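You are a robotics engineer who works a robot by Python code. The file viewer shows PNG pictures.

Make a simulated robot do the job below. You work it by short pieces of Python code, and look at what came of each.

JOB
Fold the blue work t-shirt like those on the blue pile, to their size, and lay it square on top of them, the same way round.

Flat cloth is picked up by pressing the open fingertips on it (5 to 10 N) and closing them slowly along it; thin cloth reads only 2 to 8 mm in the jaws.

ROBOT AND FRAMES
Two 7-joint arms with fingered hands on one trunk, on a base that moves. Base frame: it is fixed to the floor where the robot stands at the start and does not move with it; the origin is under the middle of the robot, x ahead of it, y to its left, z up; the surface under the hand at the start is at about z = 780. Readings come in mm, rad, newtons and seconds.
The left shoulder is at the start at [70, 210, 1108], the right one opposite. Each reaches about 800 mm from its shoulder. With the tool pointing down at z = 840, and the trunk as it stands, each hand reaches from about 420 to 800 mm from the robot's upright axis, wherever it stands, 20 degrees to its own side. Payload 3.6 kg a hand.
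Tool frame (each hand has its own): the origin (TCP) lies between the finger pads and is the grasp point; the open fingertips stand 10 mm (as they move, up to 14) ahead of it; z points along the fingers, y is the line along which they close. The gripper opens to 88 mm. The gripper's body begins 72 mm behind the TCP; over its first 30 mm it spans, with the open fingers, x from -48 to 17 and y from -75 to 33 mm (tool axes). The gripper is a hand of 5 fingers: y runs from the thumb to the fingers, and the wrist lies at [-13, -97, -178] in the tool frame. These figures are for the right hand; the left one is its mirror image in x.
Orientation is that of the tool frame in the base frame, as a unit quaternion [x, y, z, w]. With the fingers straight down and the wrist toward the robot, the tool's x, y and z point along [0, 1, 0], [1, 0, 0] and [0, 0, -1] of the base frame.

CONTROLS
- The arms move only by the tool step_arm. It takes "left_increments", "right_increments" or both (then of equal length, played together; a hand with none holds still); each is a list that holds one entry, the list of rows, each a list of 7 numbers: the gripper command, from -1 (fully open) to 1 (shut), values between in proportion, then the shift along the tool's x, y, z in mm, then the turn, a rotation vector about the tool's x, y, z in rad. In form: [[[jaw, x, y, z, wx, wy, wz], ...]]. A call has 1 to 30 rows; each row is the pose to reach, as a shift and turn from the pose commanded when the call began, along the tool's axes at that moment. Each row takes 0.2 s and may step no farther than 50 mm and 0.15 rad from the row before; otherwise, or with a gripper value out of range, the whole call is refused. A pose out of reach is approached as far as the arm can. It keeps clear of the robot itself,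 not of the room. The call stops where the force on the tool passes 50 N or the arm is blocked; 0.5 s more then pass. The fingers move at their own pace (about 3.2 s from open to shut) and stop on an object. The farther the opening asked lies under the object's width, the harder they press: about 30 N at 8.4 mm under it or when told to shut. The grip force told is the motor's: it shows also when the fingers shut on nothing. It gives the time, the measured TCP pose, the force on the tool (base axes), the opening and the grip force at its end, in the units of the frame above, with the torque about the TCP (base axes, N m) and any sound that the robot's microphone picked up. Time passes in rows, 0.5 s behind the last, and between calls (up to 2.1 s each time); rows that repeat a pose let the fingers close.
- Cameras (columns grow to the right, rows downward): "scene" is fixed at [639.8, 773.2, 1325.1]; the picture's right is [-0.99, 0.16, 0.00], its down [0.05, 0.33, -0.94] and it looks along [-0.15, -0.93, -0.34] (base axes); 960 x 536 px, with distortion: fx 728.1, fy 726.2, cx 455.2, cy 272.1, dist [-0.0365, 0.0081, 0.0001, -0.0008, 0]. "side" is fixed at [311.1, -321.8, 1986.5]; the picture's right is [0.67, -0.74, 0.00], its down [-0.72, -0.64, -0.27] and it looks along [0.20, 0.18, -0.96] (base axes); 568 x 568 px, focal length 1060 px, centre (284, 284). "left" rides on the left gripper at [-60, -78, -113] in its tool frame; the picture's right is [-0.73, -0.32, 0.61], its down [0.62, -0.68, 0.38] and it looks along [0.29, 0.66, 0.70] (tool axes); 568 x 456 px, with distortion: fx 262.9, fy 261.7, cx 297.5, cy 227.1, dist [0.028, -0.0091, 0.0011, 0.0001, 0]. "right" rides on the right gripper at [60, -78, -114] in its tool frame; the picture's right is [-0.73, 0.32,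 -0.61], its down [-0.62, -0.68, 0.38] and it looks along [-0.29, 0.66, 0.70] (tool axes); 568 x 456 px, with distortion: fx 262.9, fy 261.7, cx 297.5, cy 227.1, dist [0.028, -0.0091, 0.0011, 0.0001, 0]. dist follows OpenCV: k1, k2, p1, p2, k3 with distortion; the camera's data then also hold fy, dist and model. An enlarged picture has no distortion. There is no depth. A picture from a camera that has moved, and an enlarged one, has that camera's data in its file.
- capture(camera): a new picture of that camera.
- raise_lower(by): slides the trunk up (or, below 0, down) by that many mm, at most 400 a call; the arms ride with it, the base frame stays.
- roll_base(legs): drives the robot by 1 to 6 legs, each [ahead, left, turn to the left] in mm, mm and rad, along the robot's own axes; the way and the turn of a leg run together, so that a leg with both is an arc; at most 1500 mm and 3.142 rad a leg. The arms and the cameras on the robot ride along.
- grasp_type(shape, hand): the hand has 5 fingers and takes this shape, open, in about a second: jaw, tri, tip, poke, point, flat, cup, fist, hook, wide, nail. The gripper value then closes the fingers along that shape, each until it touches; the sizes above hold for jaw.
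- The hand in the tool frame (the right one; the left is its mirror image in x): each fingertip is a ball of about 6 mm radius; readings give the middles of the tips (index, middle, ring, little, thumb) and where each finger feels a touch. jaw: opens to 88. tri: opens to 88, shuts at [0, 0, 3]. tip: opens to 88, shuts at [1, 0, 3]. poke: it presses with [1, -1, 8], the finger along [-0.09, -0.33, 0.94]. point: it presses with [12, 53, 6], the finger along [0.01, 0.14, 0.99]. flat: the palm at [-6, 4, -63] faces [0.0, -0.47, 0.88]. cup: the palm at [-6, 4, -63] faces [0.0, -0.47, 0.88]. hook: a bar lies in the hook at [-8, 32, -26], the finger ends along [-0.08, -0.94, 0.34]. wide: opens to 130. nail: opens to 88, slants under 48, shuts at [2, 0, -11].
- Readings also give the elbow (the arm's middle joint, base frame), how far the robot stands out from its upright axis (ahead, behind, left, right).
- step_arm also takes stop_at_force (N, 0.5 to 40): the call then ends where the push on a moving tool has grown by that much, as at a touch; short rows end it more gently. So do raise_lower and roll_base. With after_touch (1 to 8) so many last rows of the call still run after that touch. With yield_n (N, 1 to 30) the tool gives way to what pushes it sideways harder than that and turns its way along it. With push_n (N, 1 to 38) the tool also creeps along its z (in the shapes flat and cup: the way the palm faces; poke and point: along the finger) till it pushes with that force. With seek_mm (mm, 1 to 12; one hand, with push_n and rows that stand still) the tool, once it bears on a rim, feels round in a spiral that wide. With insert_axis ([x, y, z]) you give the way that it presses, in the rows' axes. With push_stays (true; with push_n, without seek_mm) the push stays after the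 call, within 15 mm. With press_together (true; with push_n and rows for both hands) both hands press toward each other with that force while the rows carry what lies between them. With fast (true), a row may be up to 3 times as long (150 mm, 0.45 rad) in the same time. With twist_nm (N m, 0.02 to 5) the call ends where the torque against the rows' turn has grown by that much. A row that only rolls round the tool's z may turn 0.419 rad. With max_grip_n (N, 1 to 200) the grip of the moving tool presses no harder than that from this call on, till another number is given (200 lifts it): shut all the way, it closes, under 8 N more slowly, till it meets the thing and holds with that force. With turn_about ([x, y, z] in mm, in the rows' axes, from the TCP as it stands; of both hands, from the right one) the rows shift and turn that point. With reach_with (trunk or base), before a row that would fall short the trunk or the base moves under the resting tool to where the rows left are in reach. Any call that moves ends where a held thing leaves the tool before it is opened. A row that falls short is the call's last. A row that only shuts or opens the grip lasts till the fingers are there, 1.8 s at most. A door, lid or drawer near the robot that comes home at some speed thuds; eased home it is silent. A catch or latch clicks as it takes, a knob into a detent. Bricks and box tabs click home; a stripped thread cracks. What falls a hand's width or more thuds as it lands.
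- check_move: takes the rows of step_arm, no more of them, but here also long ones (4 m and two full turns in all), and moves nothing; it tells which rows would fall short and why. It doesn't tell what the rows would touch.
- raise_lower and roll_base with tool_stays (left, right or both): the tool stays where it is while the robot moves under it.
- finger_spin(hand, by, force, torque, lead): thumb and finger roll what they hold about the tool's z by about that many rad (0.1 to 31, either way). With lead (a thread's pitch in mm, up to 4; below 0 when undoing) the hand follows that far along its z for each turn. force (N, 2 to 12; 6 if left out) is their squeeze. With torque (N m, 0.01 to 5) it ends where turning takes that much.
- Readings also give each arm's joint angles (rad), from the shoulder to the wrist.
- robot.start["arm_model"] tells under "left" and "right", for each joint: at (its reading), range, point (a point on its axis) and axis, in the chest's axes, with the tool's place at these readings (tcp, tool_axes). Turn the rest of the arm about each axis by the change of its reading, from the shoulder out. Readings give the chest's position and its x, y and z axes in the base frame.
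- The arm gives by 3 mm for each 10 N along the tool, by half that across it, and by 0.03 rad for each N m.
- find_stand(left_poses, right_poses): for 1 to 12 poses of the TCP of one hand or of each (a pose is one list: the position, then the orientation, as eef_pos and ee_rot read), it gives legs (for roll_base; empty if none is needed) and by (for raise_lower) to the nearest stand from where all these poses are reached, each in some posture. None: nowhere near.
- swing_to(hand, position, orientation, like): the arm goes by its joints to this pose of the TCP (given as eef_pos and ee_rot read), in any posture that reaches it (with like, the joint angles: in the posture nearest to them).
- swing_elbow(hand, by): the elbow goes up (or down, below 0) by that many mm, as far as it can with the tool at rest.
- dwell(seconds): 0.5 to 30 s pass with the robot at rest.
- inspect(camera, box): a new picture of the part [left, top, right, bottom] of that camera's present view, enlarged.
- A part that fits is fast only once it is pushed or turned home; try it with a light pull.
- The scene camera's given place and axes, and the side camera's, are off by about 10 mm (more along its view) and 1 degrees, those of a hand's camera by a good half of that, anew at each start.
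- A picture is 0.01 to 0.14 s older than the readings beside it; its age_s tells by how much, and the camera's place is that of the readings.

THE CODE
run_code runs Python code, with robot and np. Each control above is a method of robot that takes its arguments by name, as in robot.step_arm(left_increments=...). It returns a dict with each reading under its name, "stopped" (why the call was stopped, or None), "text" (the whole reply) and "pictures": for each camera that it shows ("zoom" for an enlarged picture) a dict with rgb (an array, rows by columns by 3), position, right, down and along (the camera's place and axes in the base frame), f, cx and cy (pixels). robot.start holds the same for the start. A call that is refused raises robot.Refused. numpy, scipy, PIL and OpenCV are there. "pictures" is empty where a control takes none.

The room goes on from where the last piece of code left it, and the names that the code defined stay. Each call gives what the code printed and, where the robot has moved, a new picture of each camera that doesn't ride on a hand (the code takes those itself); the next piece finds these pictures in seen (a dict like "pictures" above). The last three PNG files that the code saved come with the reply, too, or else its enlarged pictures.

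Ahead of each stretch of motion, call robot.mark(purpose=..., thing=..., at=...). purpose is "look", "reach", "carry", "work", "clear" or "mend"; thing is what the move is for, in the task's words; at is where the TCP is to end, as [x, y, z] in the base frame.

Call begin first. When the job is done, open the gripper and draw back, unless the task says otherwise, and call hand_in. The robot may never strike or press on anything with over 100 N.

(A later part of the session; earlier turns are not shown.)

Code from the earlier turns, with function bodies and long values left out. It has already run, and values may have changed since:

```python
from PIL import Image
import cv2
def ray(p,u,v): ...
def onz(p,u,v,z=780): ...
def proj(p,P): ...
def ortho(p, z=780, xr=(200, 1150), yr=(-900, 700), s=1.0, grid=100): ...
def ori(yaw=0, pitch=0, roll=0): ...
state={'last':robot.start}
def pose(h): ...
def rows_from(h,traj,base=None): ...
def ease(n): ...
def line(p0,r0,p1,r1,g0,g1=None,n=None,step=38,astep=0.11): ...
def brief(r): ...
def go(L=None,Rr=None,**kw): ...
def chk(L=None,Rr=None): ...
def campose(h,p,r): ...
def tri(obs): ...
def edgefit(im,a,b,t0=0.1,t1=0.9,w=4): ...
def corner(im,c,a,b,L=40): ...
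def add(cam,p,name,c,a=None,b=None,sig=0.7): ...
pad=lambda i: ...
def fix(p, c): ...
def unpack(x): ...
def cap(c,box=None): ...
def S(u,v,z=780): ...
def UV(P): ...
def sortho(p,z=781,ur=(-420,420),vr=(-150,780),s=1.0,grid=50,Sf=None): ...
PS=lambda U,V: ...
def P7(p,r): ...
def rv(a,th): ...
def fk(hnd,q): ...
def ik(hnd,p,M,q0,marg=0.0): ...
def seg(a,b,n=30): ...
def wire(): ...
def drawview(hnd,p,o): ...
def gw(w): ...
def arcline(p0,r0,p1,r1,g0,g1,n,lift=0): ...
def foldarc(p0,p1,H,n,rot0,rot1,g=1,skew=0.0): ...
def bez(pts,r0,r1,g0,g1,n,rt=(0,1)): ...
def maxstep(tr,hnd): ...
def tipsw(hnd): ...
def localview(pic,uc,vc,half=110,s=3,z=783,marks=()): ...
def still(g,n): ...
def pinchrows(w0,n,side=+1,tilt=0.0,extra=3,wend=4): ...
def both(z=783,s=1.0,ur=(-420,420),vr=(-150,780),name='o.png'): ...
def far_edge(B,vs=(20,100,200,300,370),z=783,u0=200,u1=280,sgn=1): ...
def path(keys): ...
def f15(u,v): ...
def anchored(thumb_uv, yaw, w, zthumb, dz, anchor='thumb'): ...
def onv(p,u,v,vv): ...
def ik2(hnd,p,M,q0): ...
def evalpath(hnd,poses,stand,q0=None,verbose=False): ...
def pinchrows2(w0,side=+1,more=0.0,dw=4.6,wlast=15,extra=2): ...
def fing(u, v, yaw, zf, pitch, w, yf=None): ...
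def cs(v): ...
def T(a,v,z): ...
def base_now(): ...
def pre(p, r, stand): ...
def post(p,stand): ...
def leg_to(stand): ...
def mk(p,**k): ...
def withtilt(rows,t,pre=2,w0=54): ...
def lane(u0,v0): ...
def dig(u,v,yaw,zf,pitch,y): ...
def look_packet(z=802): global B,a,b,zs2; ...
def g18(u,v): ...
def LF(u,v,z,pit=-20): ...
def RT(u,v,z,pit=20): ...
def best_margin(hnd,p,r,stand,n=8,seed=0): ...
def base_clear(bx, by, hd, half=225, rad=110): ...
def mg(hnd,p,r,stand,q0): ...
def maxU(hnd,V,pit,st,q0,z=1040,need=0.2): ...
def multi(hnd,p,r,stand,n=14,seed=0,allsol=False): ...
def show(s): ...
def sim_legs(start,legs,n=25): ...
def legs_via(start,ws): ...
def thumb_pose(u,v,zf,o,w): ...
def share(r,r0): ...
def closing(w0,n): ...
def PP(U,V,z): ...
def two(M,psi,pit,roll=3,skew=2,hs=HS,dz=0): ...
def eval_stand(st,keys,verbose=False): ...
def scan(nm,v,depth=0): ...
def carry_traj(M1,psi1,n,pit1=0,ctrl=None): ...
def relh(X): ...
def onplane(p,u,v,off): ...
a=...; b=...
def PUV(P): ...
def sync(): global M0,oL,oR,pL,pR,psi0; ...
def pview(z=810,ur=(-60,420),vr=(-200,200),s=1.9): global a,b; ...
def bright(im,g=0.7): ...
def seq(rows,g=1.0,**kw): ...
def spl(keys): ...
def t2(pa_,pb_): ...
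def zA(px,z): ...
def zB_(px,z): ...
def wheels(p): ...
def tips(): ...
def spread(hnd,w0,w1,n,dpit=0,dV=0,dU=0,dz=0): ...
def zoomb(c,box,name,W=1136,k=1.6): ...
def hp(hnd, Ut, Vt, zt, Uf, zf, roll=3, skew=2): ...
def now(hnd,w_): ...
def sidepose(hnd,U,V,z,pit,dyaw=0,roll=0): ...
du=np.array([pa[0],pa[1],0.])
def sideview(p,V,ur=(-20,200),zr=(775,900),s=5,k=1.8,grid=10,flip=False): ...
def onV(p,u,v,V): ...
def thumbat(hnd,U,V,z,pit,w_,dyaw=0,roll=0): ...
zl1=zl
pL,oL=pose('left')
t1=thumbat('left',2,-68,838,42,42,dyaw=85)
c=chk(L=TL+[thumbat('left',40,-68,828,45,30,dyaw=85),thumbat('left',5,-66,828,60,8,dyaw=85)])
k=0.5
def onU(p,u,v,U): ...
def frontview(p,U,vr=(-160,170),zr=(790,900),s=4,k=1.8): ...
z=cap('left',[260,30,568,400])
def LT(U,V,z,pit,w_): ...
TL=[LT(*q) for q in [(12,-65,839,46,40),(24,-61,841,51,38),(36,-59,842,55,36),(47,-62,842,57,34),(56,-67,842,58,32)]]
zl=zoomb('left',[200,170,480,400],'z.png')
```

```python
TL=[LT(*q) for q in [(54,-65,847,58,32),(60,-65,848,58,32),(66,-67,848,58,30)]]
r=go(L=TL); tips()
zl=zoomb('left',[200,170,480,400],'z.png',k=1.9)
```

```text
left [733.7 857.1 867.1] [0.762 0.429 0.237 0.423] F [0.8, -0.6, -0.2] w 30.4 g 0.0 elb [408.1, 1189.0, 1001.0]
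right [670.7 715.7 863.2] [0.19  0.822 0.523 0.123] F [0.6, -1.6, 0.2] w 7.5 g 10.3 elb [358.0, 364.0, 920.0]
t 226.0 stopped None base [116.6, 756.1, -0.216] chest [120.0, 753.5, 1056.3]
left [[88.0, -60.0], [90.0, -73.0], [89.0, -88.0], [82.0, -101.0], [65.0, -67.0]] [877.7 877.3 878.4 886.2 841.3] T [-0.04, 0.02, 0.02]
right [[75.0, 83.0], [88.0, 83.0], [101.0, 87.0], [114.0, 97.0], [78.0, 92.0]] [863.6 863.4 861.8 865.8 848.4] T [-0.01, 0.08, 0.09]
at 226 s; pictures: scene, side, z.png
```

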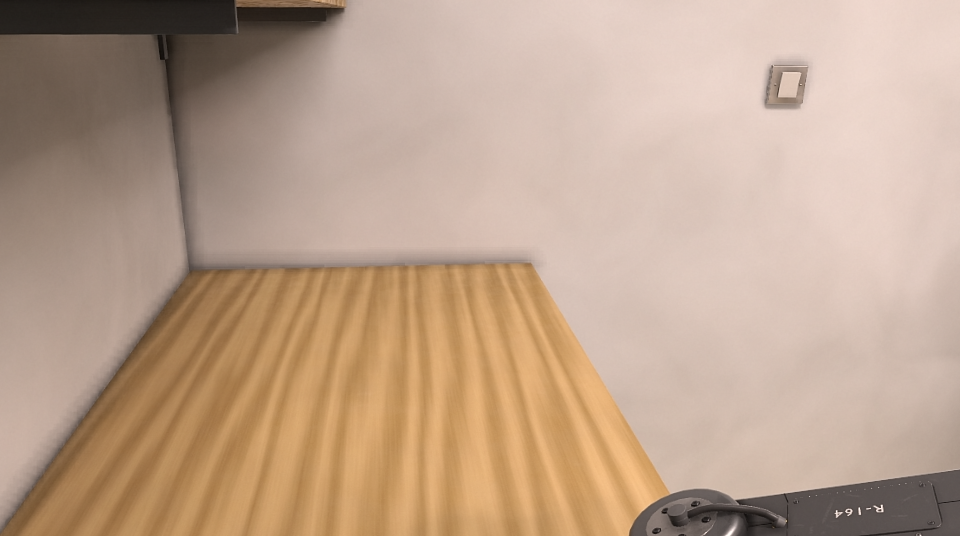

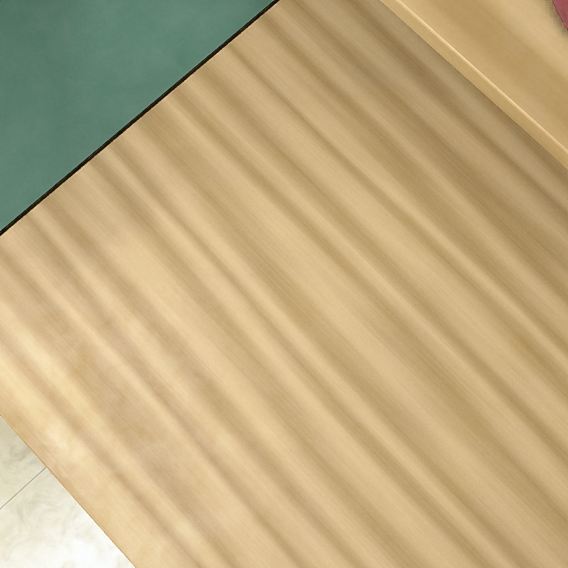

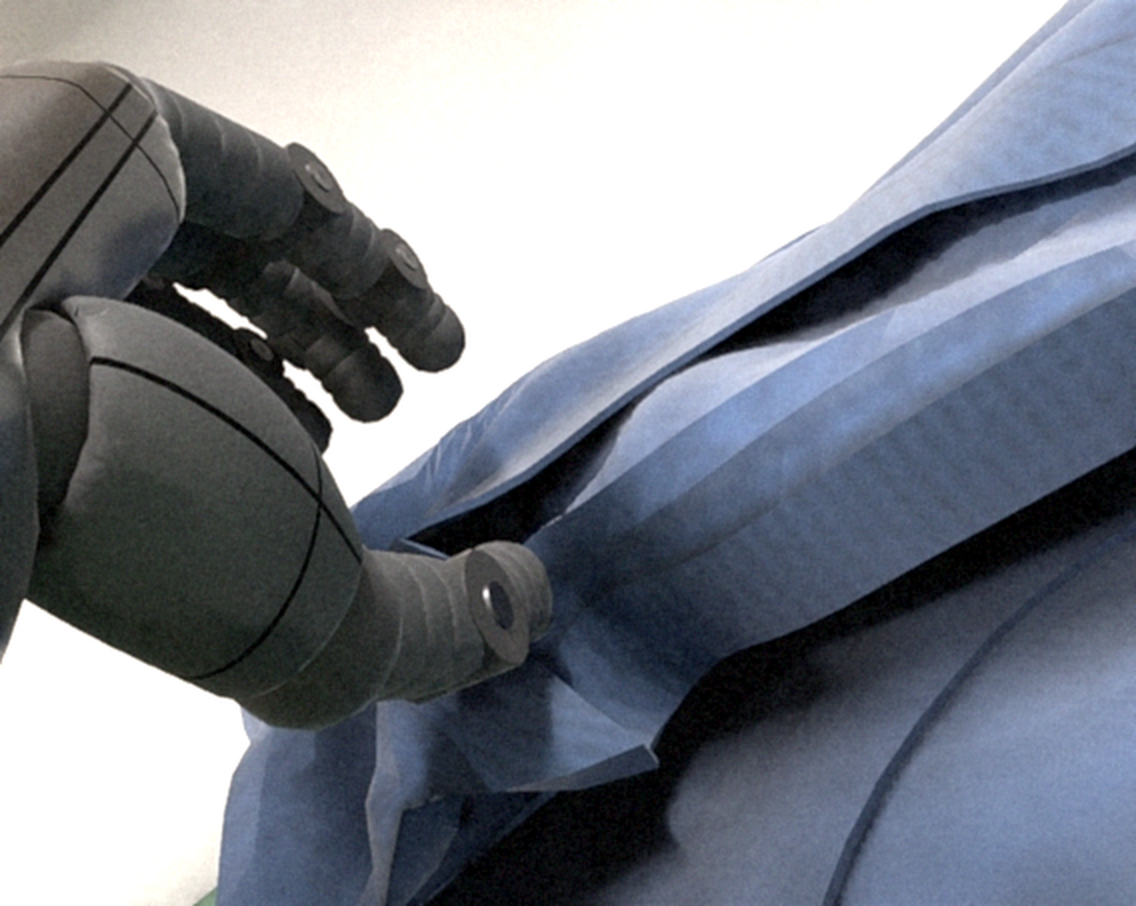

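```python
TL=[LT(*q) for q in [(66,-67,847,53,28),(66,-67,847,48,23),(66,-67,847,45,18),(66,-67,847,44,13)]]
p,o,g=LT(65,-67,847,44,3); TL+=[(p,o,1.0)]*3
r=go(L=TL,max_grip_n=9); tips()
zl=zoomb('left',[200,170,480,400],'z.png',k=1.9); print(state['last']['left_fingertips'])
```

```text
left [728.7 860.4 854.3] [0.806 0.456 0.187 0.326] F [0.8, -0.5, 0.6] w 0.0 g 7.4 elb [408.0, 1193.0, 1020.0]
right [670.6 715.7 863.3] [0.19  0.822 0.523 0.123] F [0.6, -1.2, 0.3] w 7.5 g 10.1 elb [358.0, 364.0, 920.0]
t 228.3 stopped None base [116.6, 756.1, -0.216] chest [119.8, 753.5, 1056.3]
left [[71.0, -62.0], [75.0, -75.0], [70.0, -89.0], [67.0, -103.0], [67.0, -67.0]] [845.1 845.9 847.6 855.5 840.2] T [0.01, 0.07, 0.01]
right [[74.0, 83.0], [88.0, 83.0], [101.0, 86.0], [114.0, 97.0], [77.0, 92.0]] [863.7 863.5 861.5 865.9 848.5] T [-0.02, 0.07, 0.08]
[[-4.8, -0.8, 3.6], [9.5, 2.0, 5.4], [22.6, -1.3, -0.2], [36.0, 0.7, -9.1], [-0.1, -6.9, 4.6]]
at 228 s; pictures: scene, side, z.png
```

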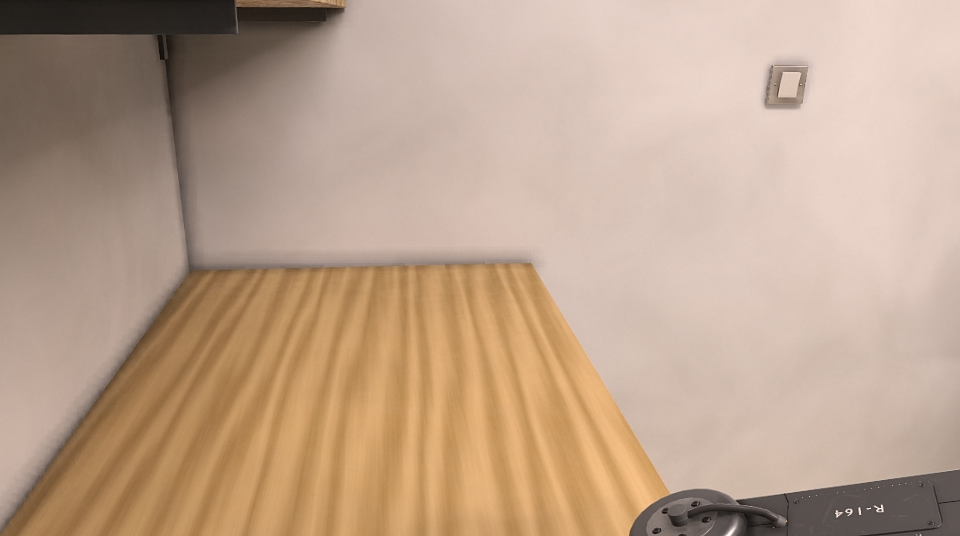

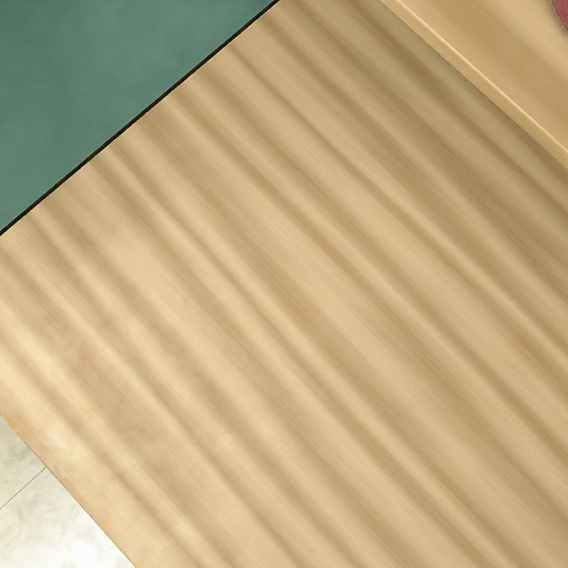

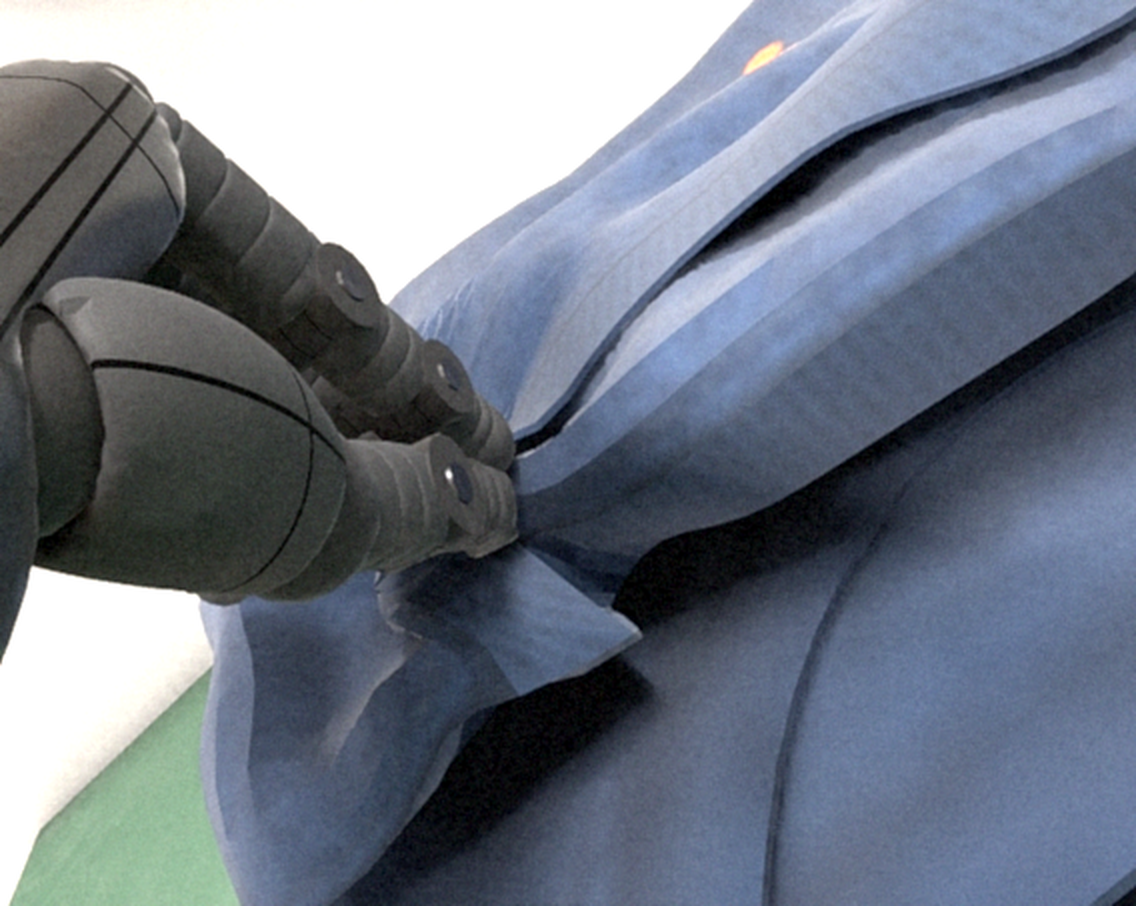

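```python
def LTc(U,V,z,pit): p,o,g=LT(U,V,z,pit,3); return p,o,1.0
TL=[LTc(*q) for q in [(58,-67,848,45),(49,-67,849,47),(40,-66,849,50)]]
r=go(L=TL); tips()
zl=zoomb('left',[200,170,480,400],'z.png',k=1.9)
```

```text
left [704.8 870.7 856.1] [0.791 0.444 0.209 0.367] F [1.6, -1.0, -0.8] w 0.0 g 8.7 elb [387.0, 1206.0, 1013.0]
right [670.8 715.7 863.2] [0.19  0.822 0.523 0.123] F [0.4, -1.1, 0.3] w 7.5 g 10.0 elb [358.0, 364.0, 920.0]
t 231.9 stopped None base [116.6, 756.1, -0.216] chest [119.9, 753.5, 1056.3]
left [[45.0, -61.0], [49.0, -74.0], [44.0, -88.0], [40.0, -102.0], [43.0, -66.0]] [847.1 848.2 849.3 856.7 845.8] T [-0.08, -0.05, -0.01]
right [[75.0, 83.0], [88.0, 83.0], [101.0, 86.0], [114.0, 96.0], [78.0, 92.0]] [863.6 863.4 861.4 865.8 848.4] T [-0.01, 0.07, 0.06]
at 232 s; pictures: scene, side, z.png
```

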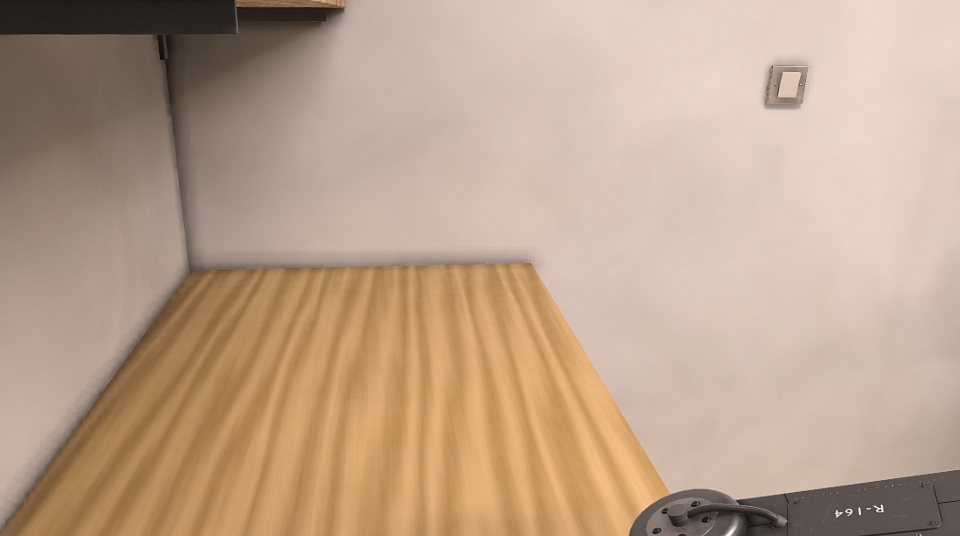

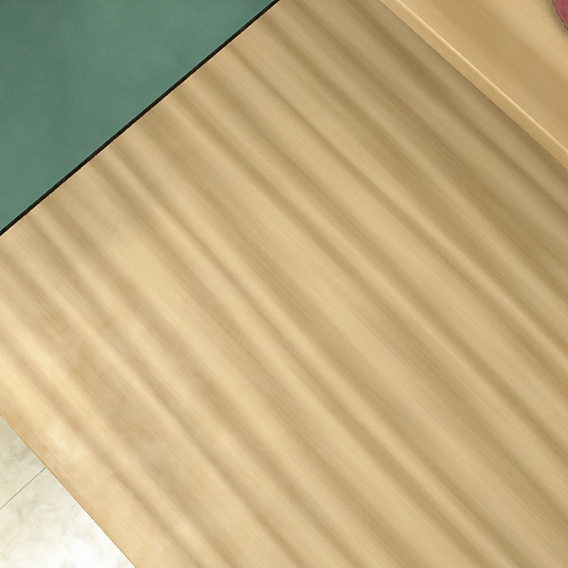

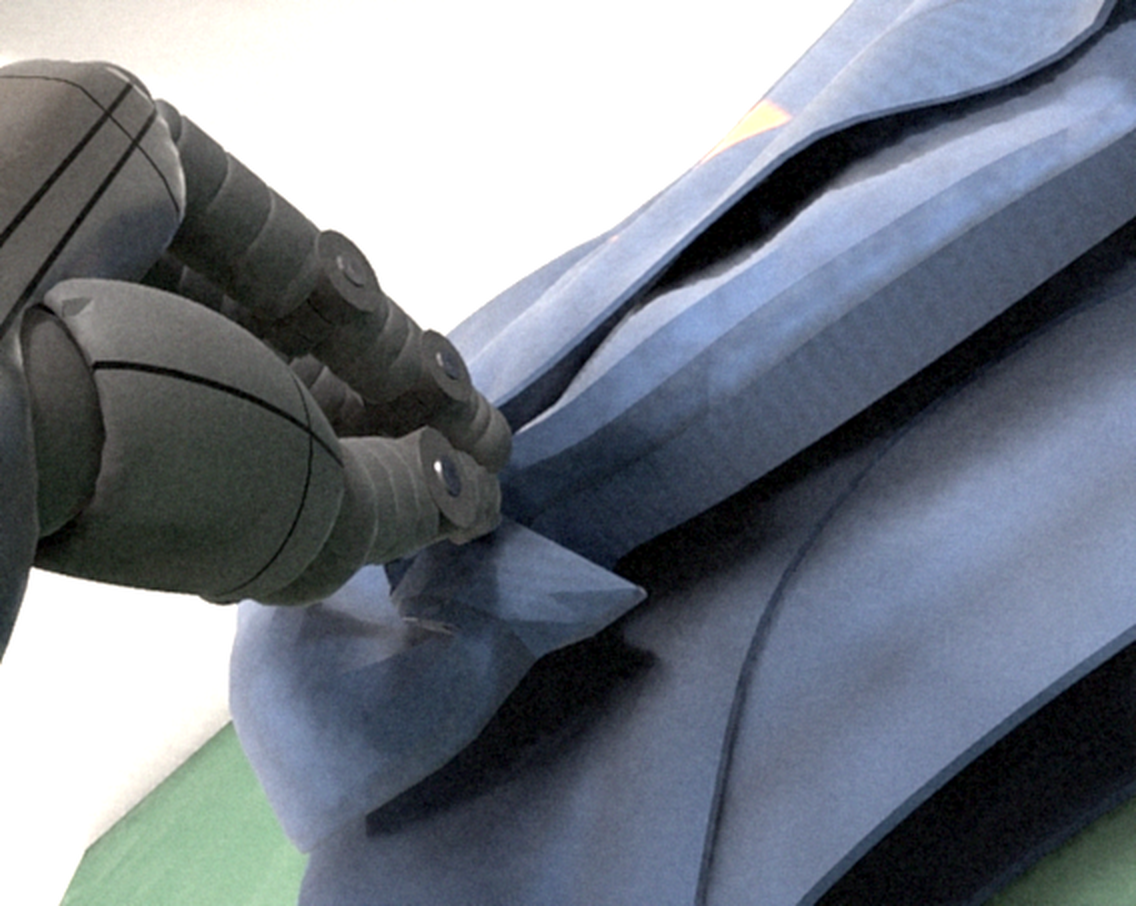

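```python
def fview(U=30):
    global a,b,zf
    a=cap('left');b=cap('right'); Image.fromarray(np.hstack([a['rgb'],b['rgb']])).resize((1704,684),Image.LANCZOS).save('l.png')
    zf=cap('left',[240,30,568,420]); Image.fromarray(frontview(zf,U,s=4.2,vr=(-170,170))).save('o.png')
fview(35); zr=zoomb('right',[60,190,310,400],'r.png',k=2.0)
```

```text
at 236 s; pictures: l.png, o.png, r.png
```

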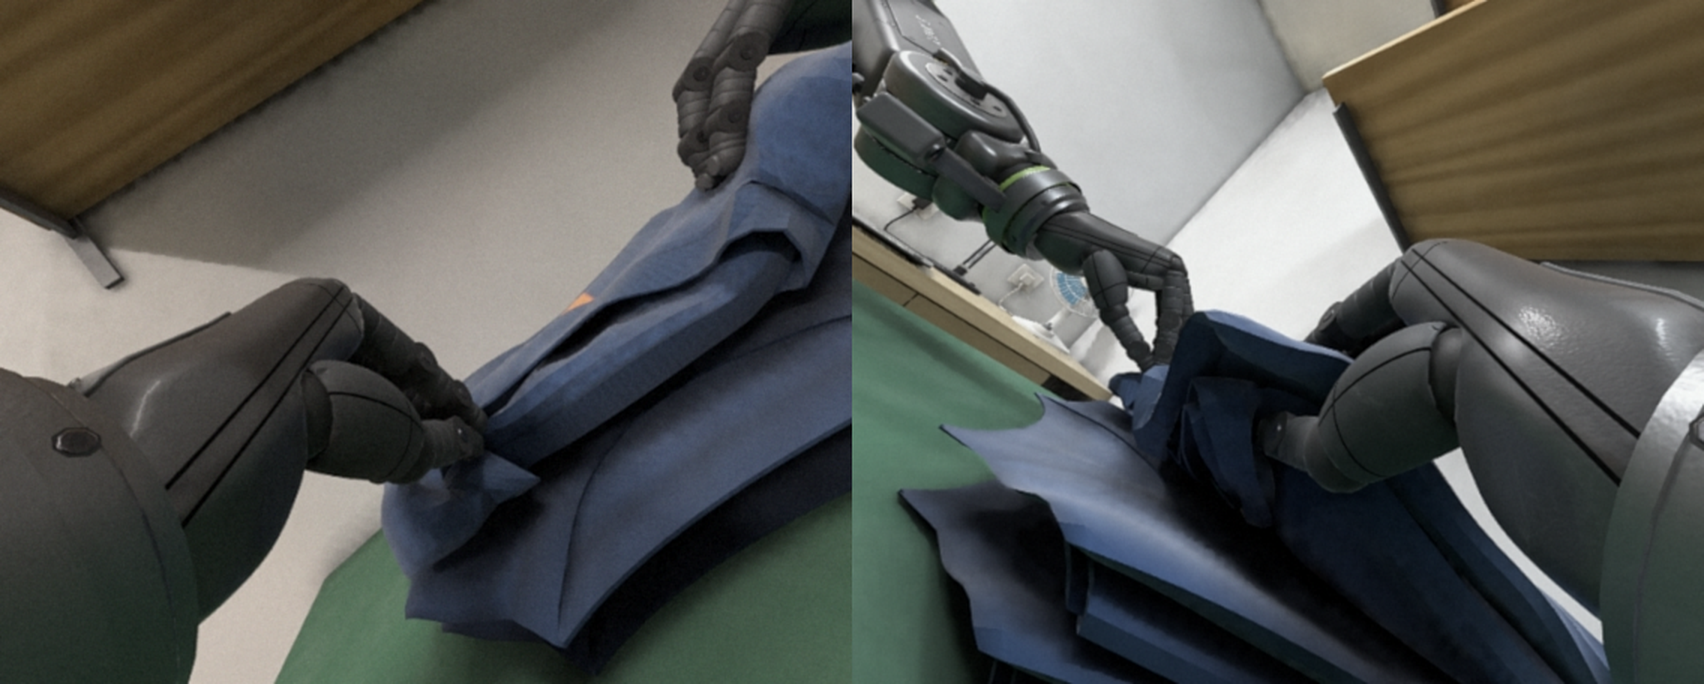

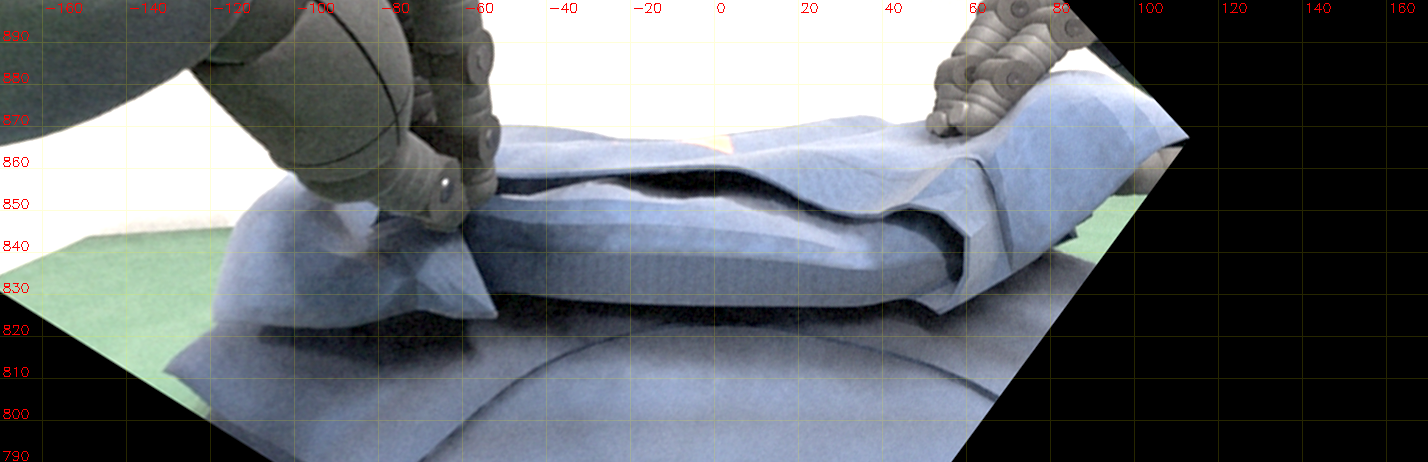

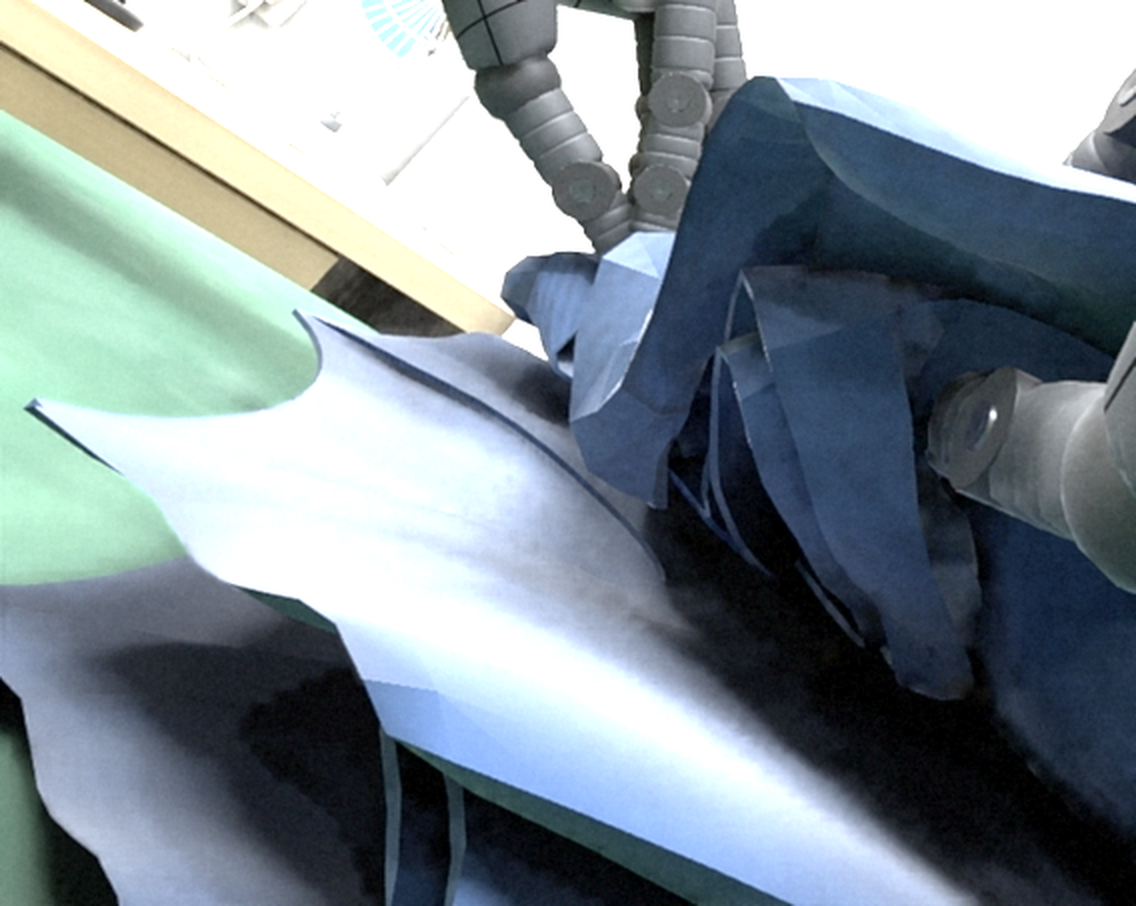

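```python
TL=[LTc(*q) for q in [(32,-65,849,53),(24,-64,847,57),(17,-63,844,60)]]
r=go(L=TL); tips(); fview(20); zr=zoomb('right',[60,190,310,400],'r.png',k=2.0)
```

```text
left [682.  879.2 851.7] [0.752 0.429 0.246 0.436] F [1.8, -1.9, 0.0] w 0.0 g 9.1 elb [377.0, 1209.0, 1002.0]
right [670.7 715.8 863.2] [0.189 0.822 0.523 0.123] F [0.5, -0.8, 0.4] w 7.5 g 10.1 elb [358.0, 364.0, 920.0]
t 237.4 stopped None base [116.6, 756.1, -0.216] chest [119.8, 753.6, 1056.3]
left [[21.0, -58.0], [25.0, -72.0], [20.0, -86.0], [15.0, -100.0], [20.0, -64.0]] [843.2 844.7 844.6 850.7 841.5] T [-0.04, 0.02, 0.05]
right [[74.0, 83.0], [88.0, 83.0], [101.0, 86.0], [114.0, 96.0], [78.0, 92.0]] [863.6 863.5 861.5 865.9 848.4] T [-0.03, 0.07, 0.09]
at 239 s; pictures: scene, side, l.png, o.png, r.png
```

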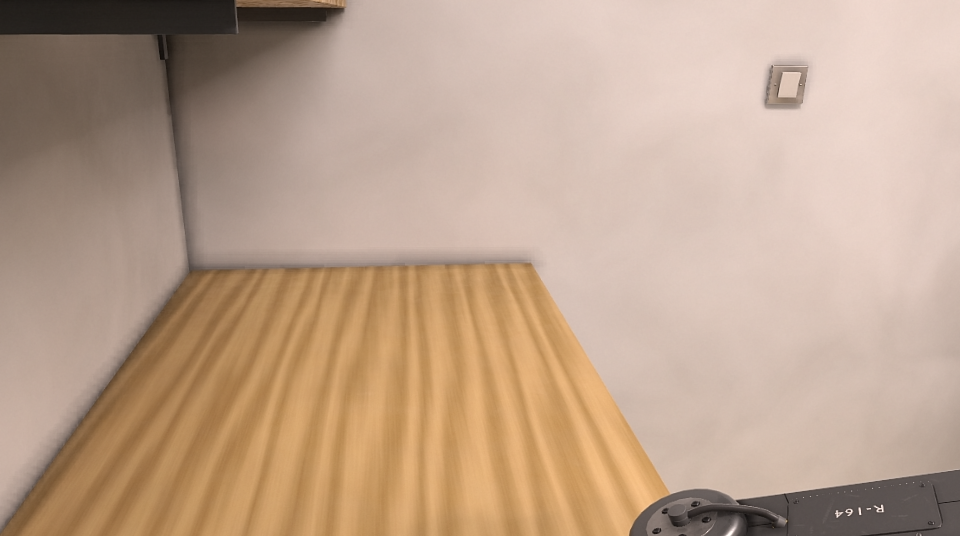

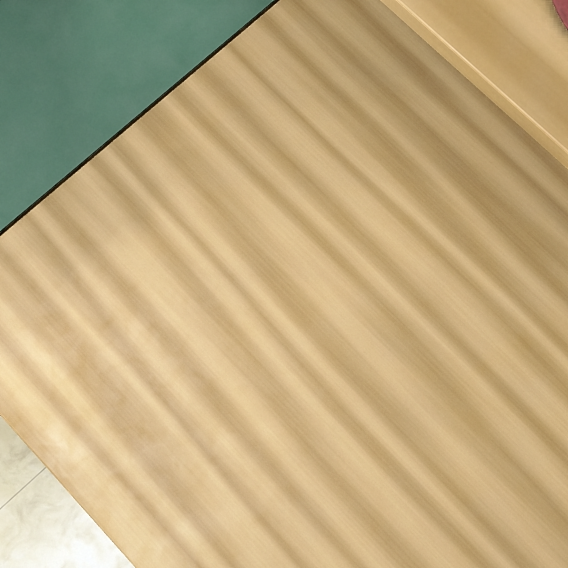

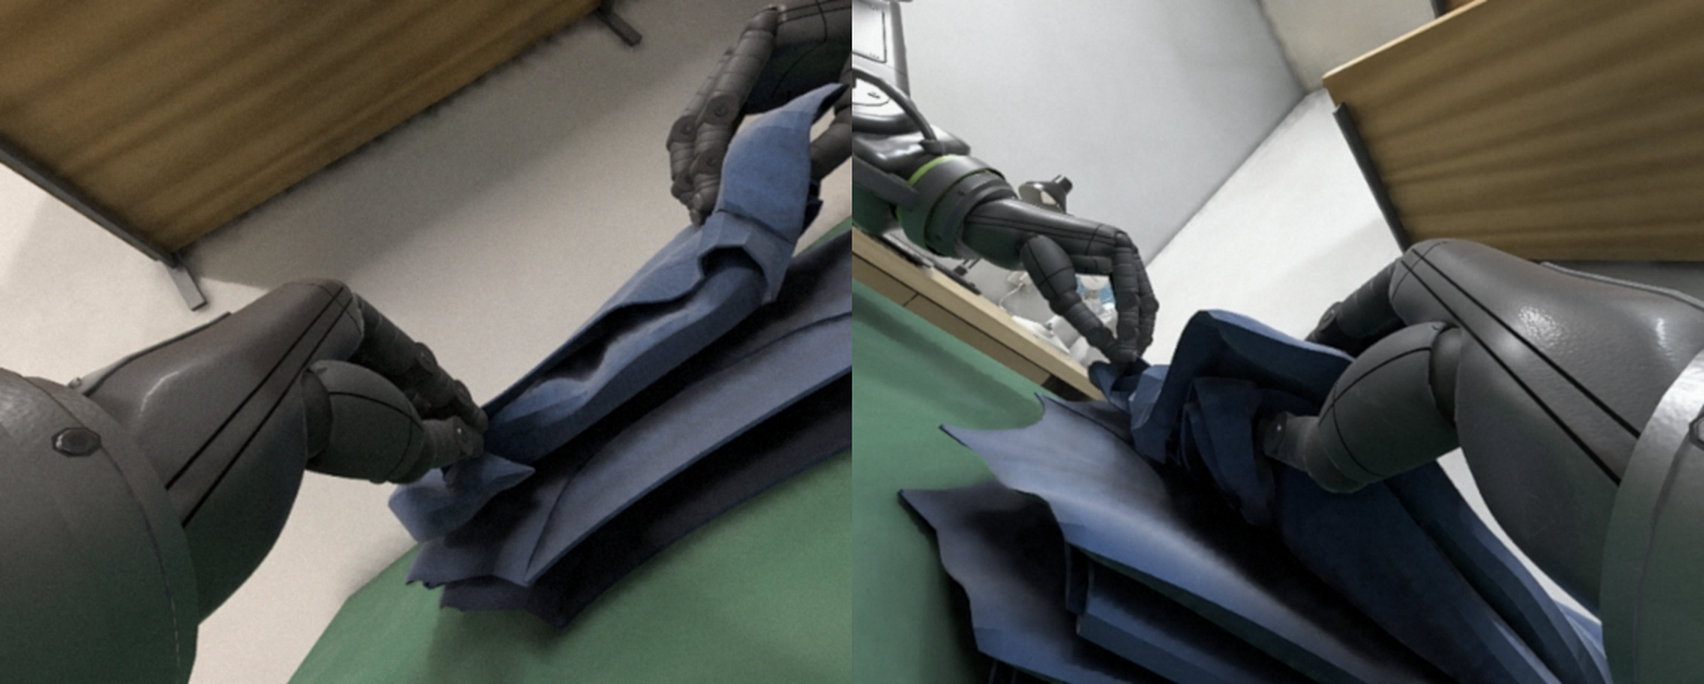

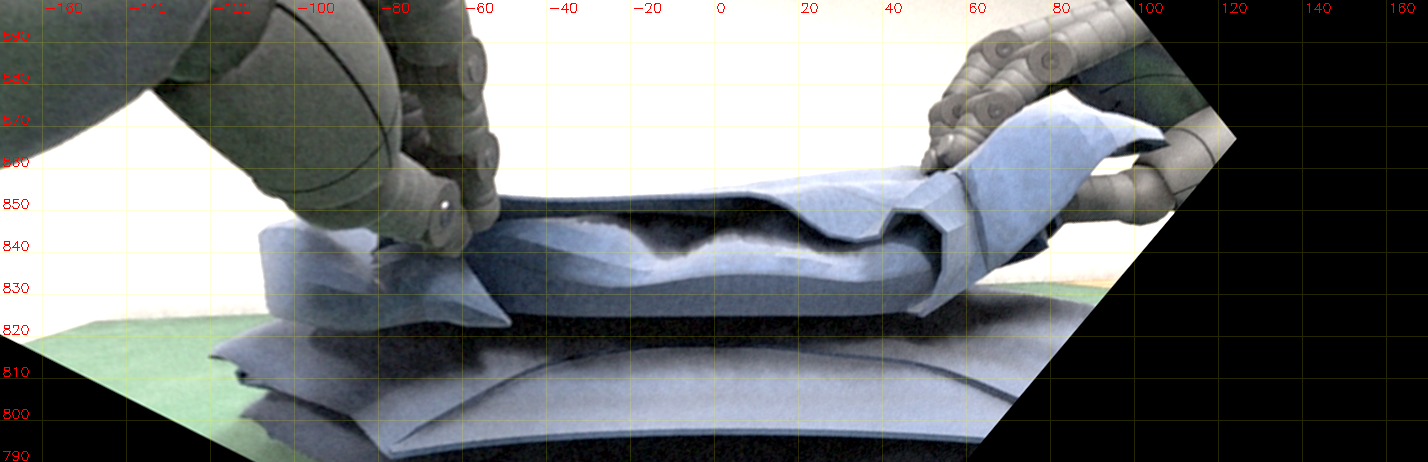

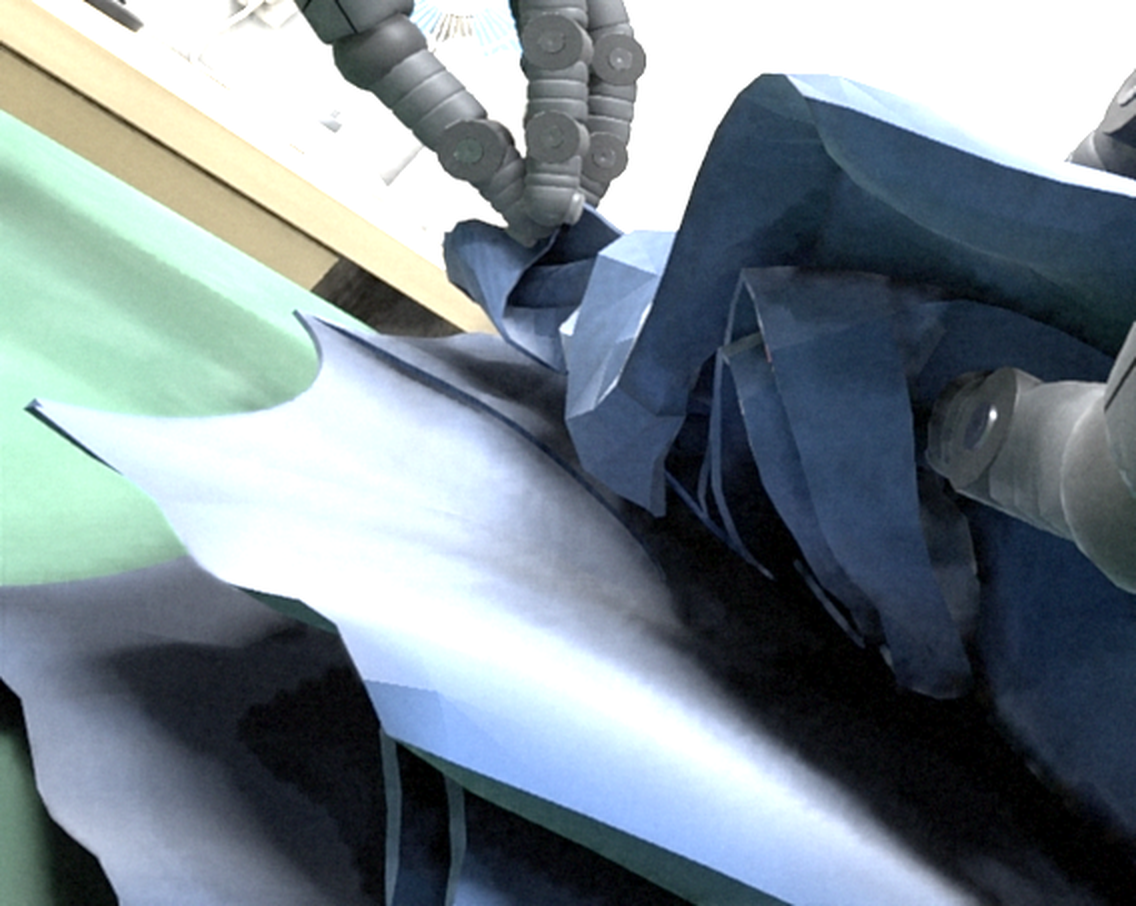

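```python
a=cap('left'); b=cap('right')
from PIL import Image
Image.fromarray(a['rgb']).resize((1136,912),Image.LANCZOS).save('l.png')
Image.fromarray(b['rgb']).resize((1136,912),Image.LANCZOS).save('r.png')
print(pose('left'),pose('right'))
print(PUV(pose('left')[0]),PUV(pose('right')[0]))
```

```text
(array([682. , 879.2, 851.7]), Rotation.from_matrix(array([[ 0.51096278,  0.43063639,  0.7439552 ],
                            [ 0.85959304, -0.25184346, -0.4446062 ],
                            [-0.00410336,  0.86667593, -0.49885468]]))) (array([670.7, 715.8, 863.2]), Rotation.from_matrix(array([[-0.89830641,  0.18204653,  0.39988081],
                            [ 0.43934632,  0.38153896,  0.81326676],
                            [-0.00451772,  0.90624891, -0.42272037]])))
[ 18.7947408  -63.50813421] [78.40888287 89.04809826]
at 239 s; pictures: l.png, r.png
```

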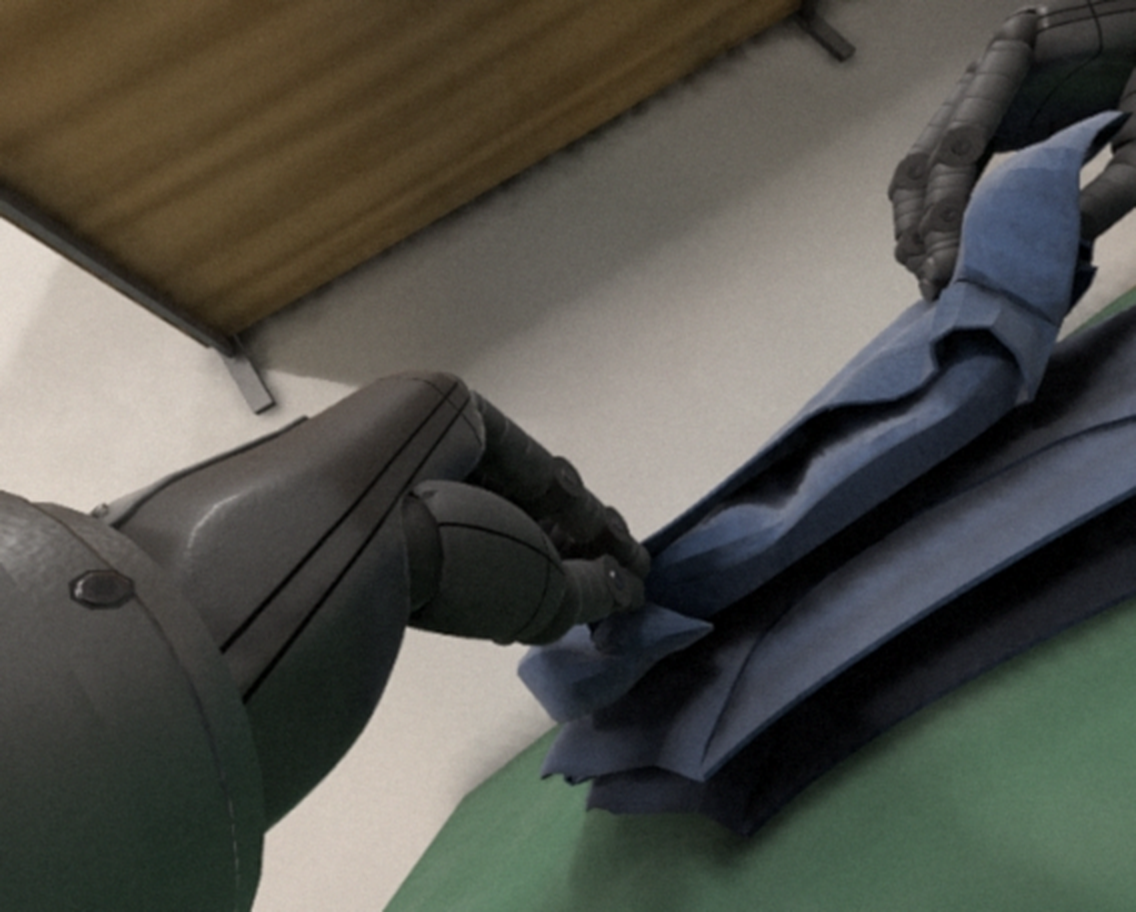

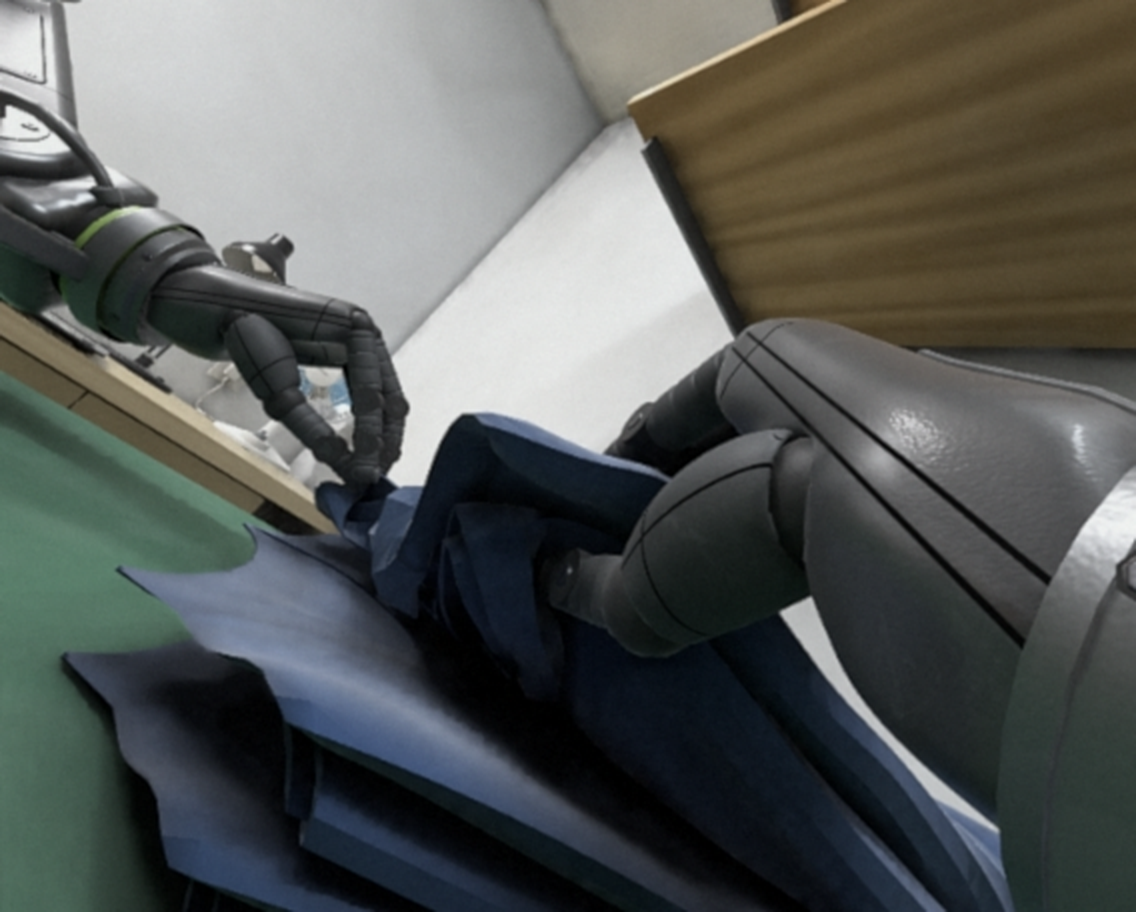

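```python
z1=zoomb('left',[240,240,400,400],'z1.png',W=1000,k=2.0)
z2=zoomb('left',[400,40,568,260],'z2.png',W=800,k=1.8)
z3=zoomb('right',[130,190,310,370],'z3.png',W=1000,k=2.4)
```

```text
at 239 s; pictures: z1.png, z2.png, z3.png
```

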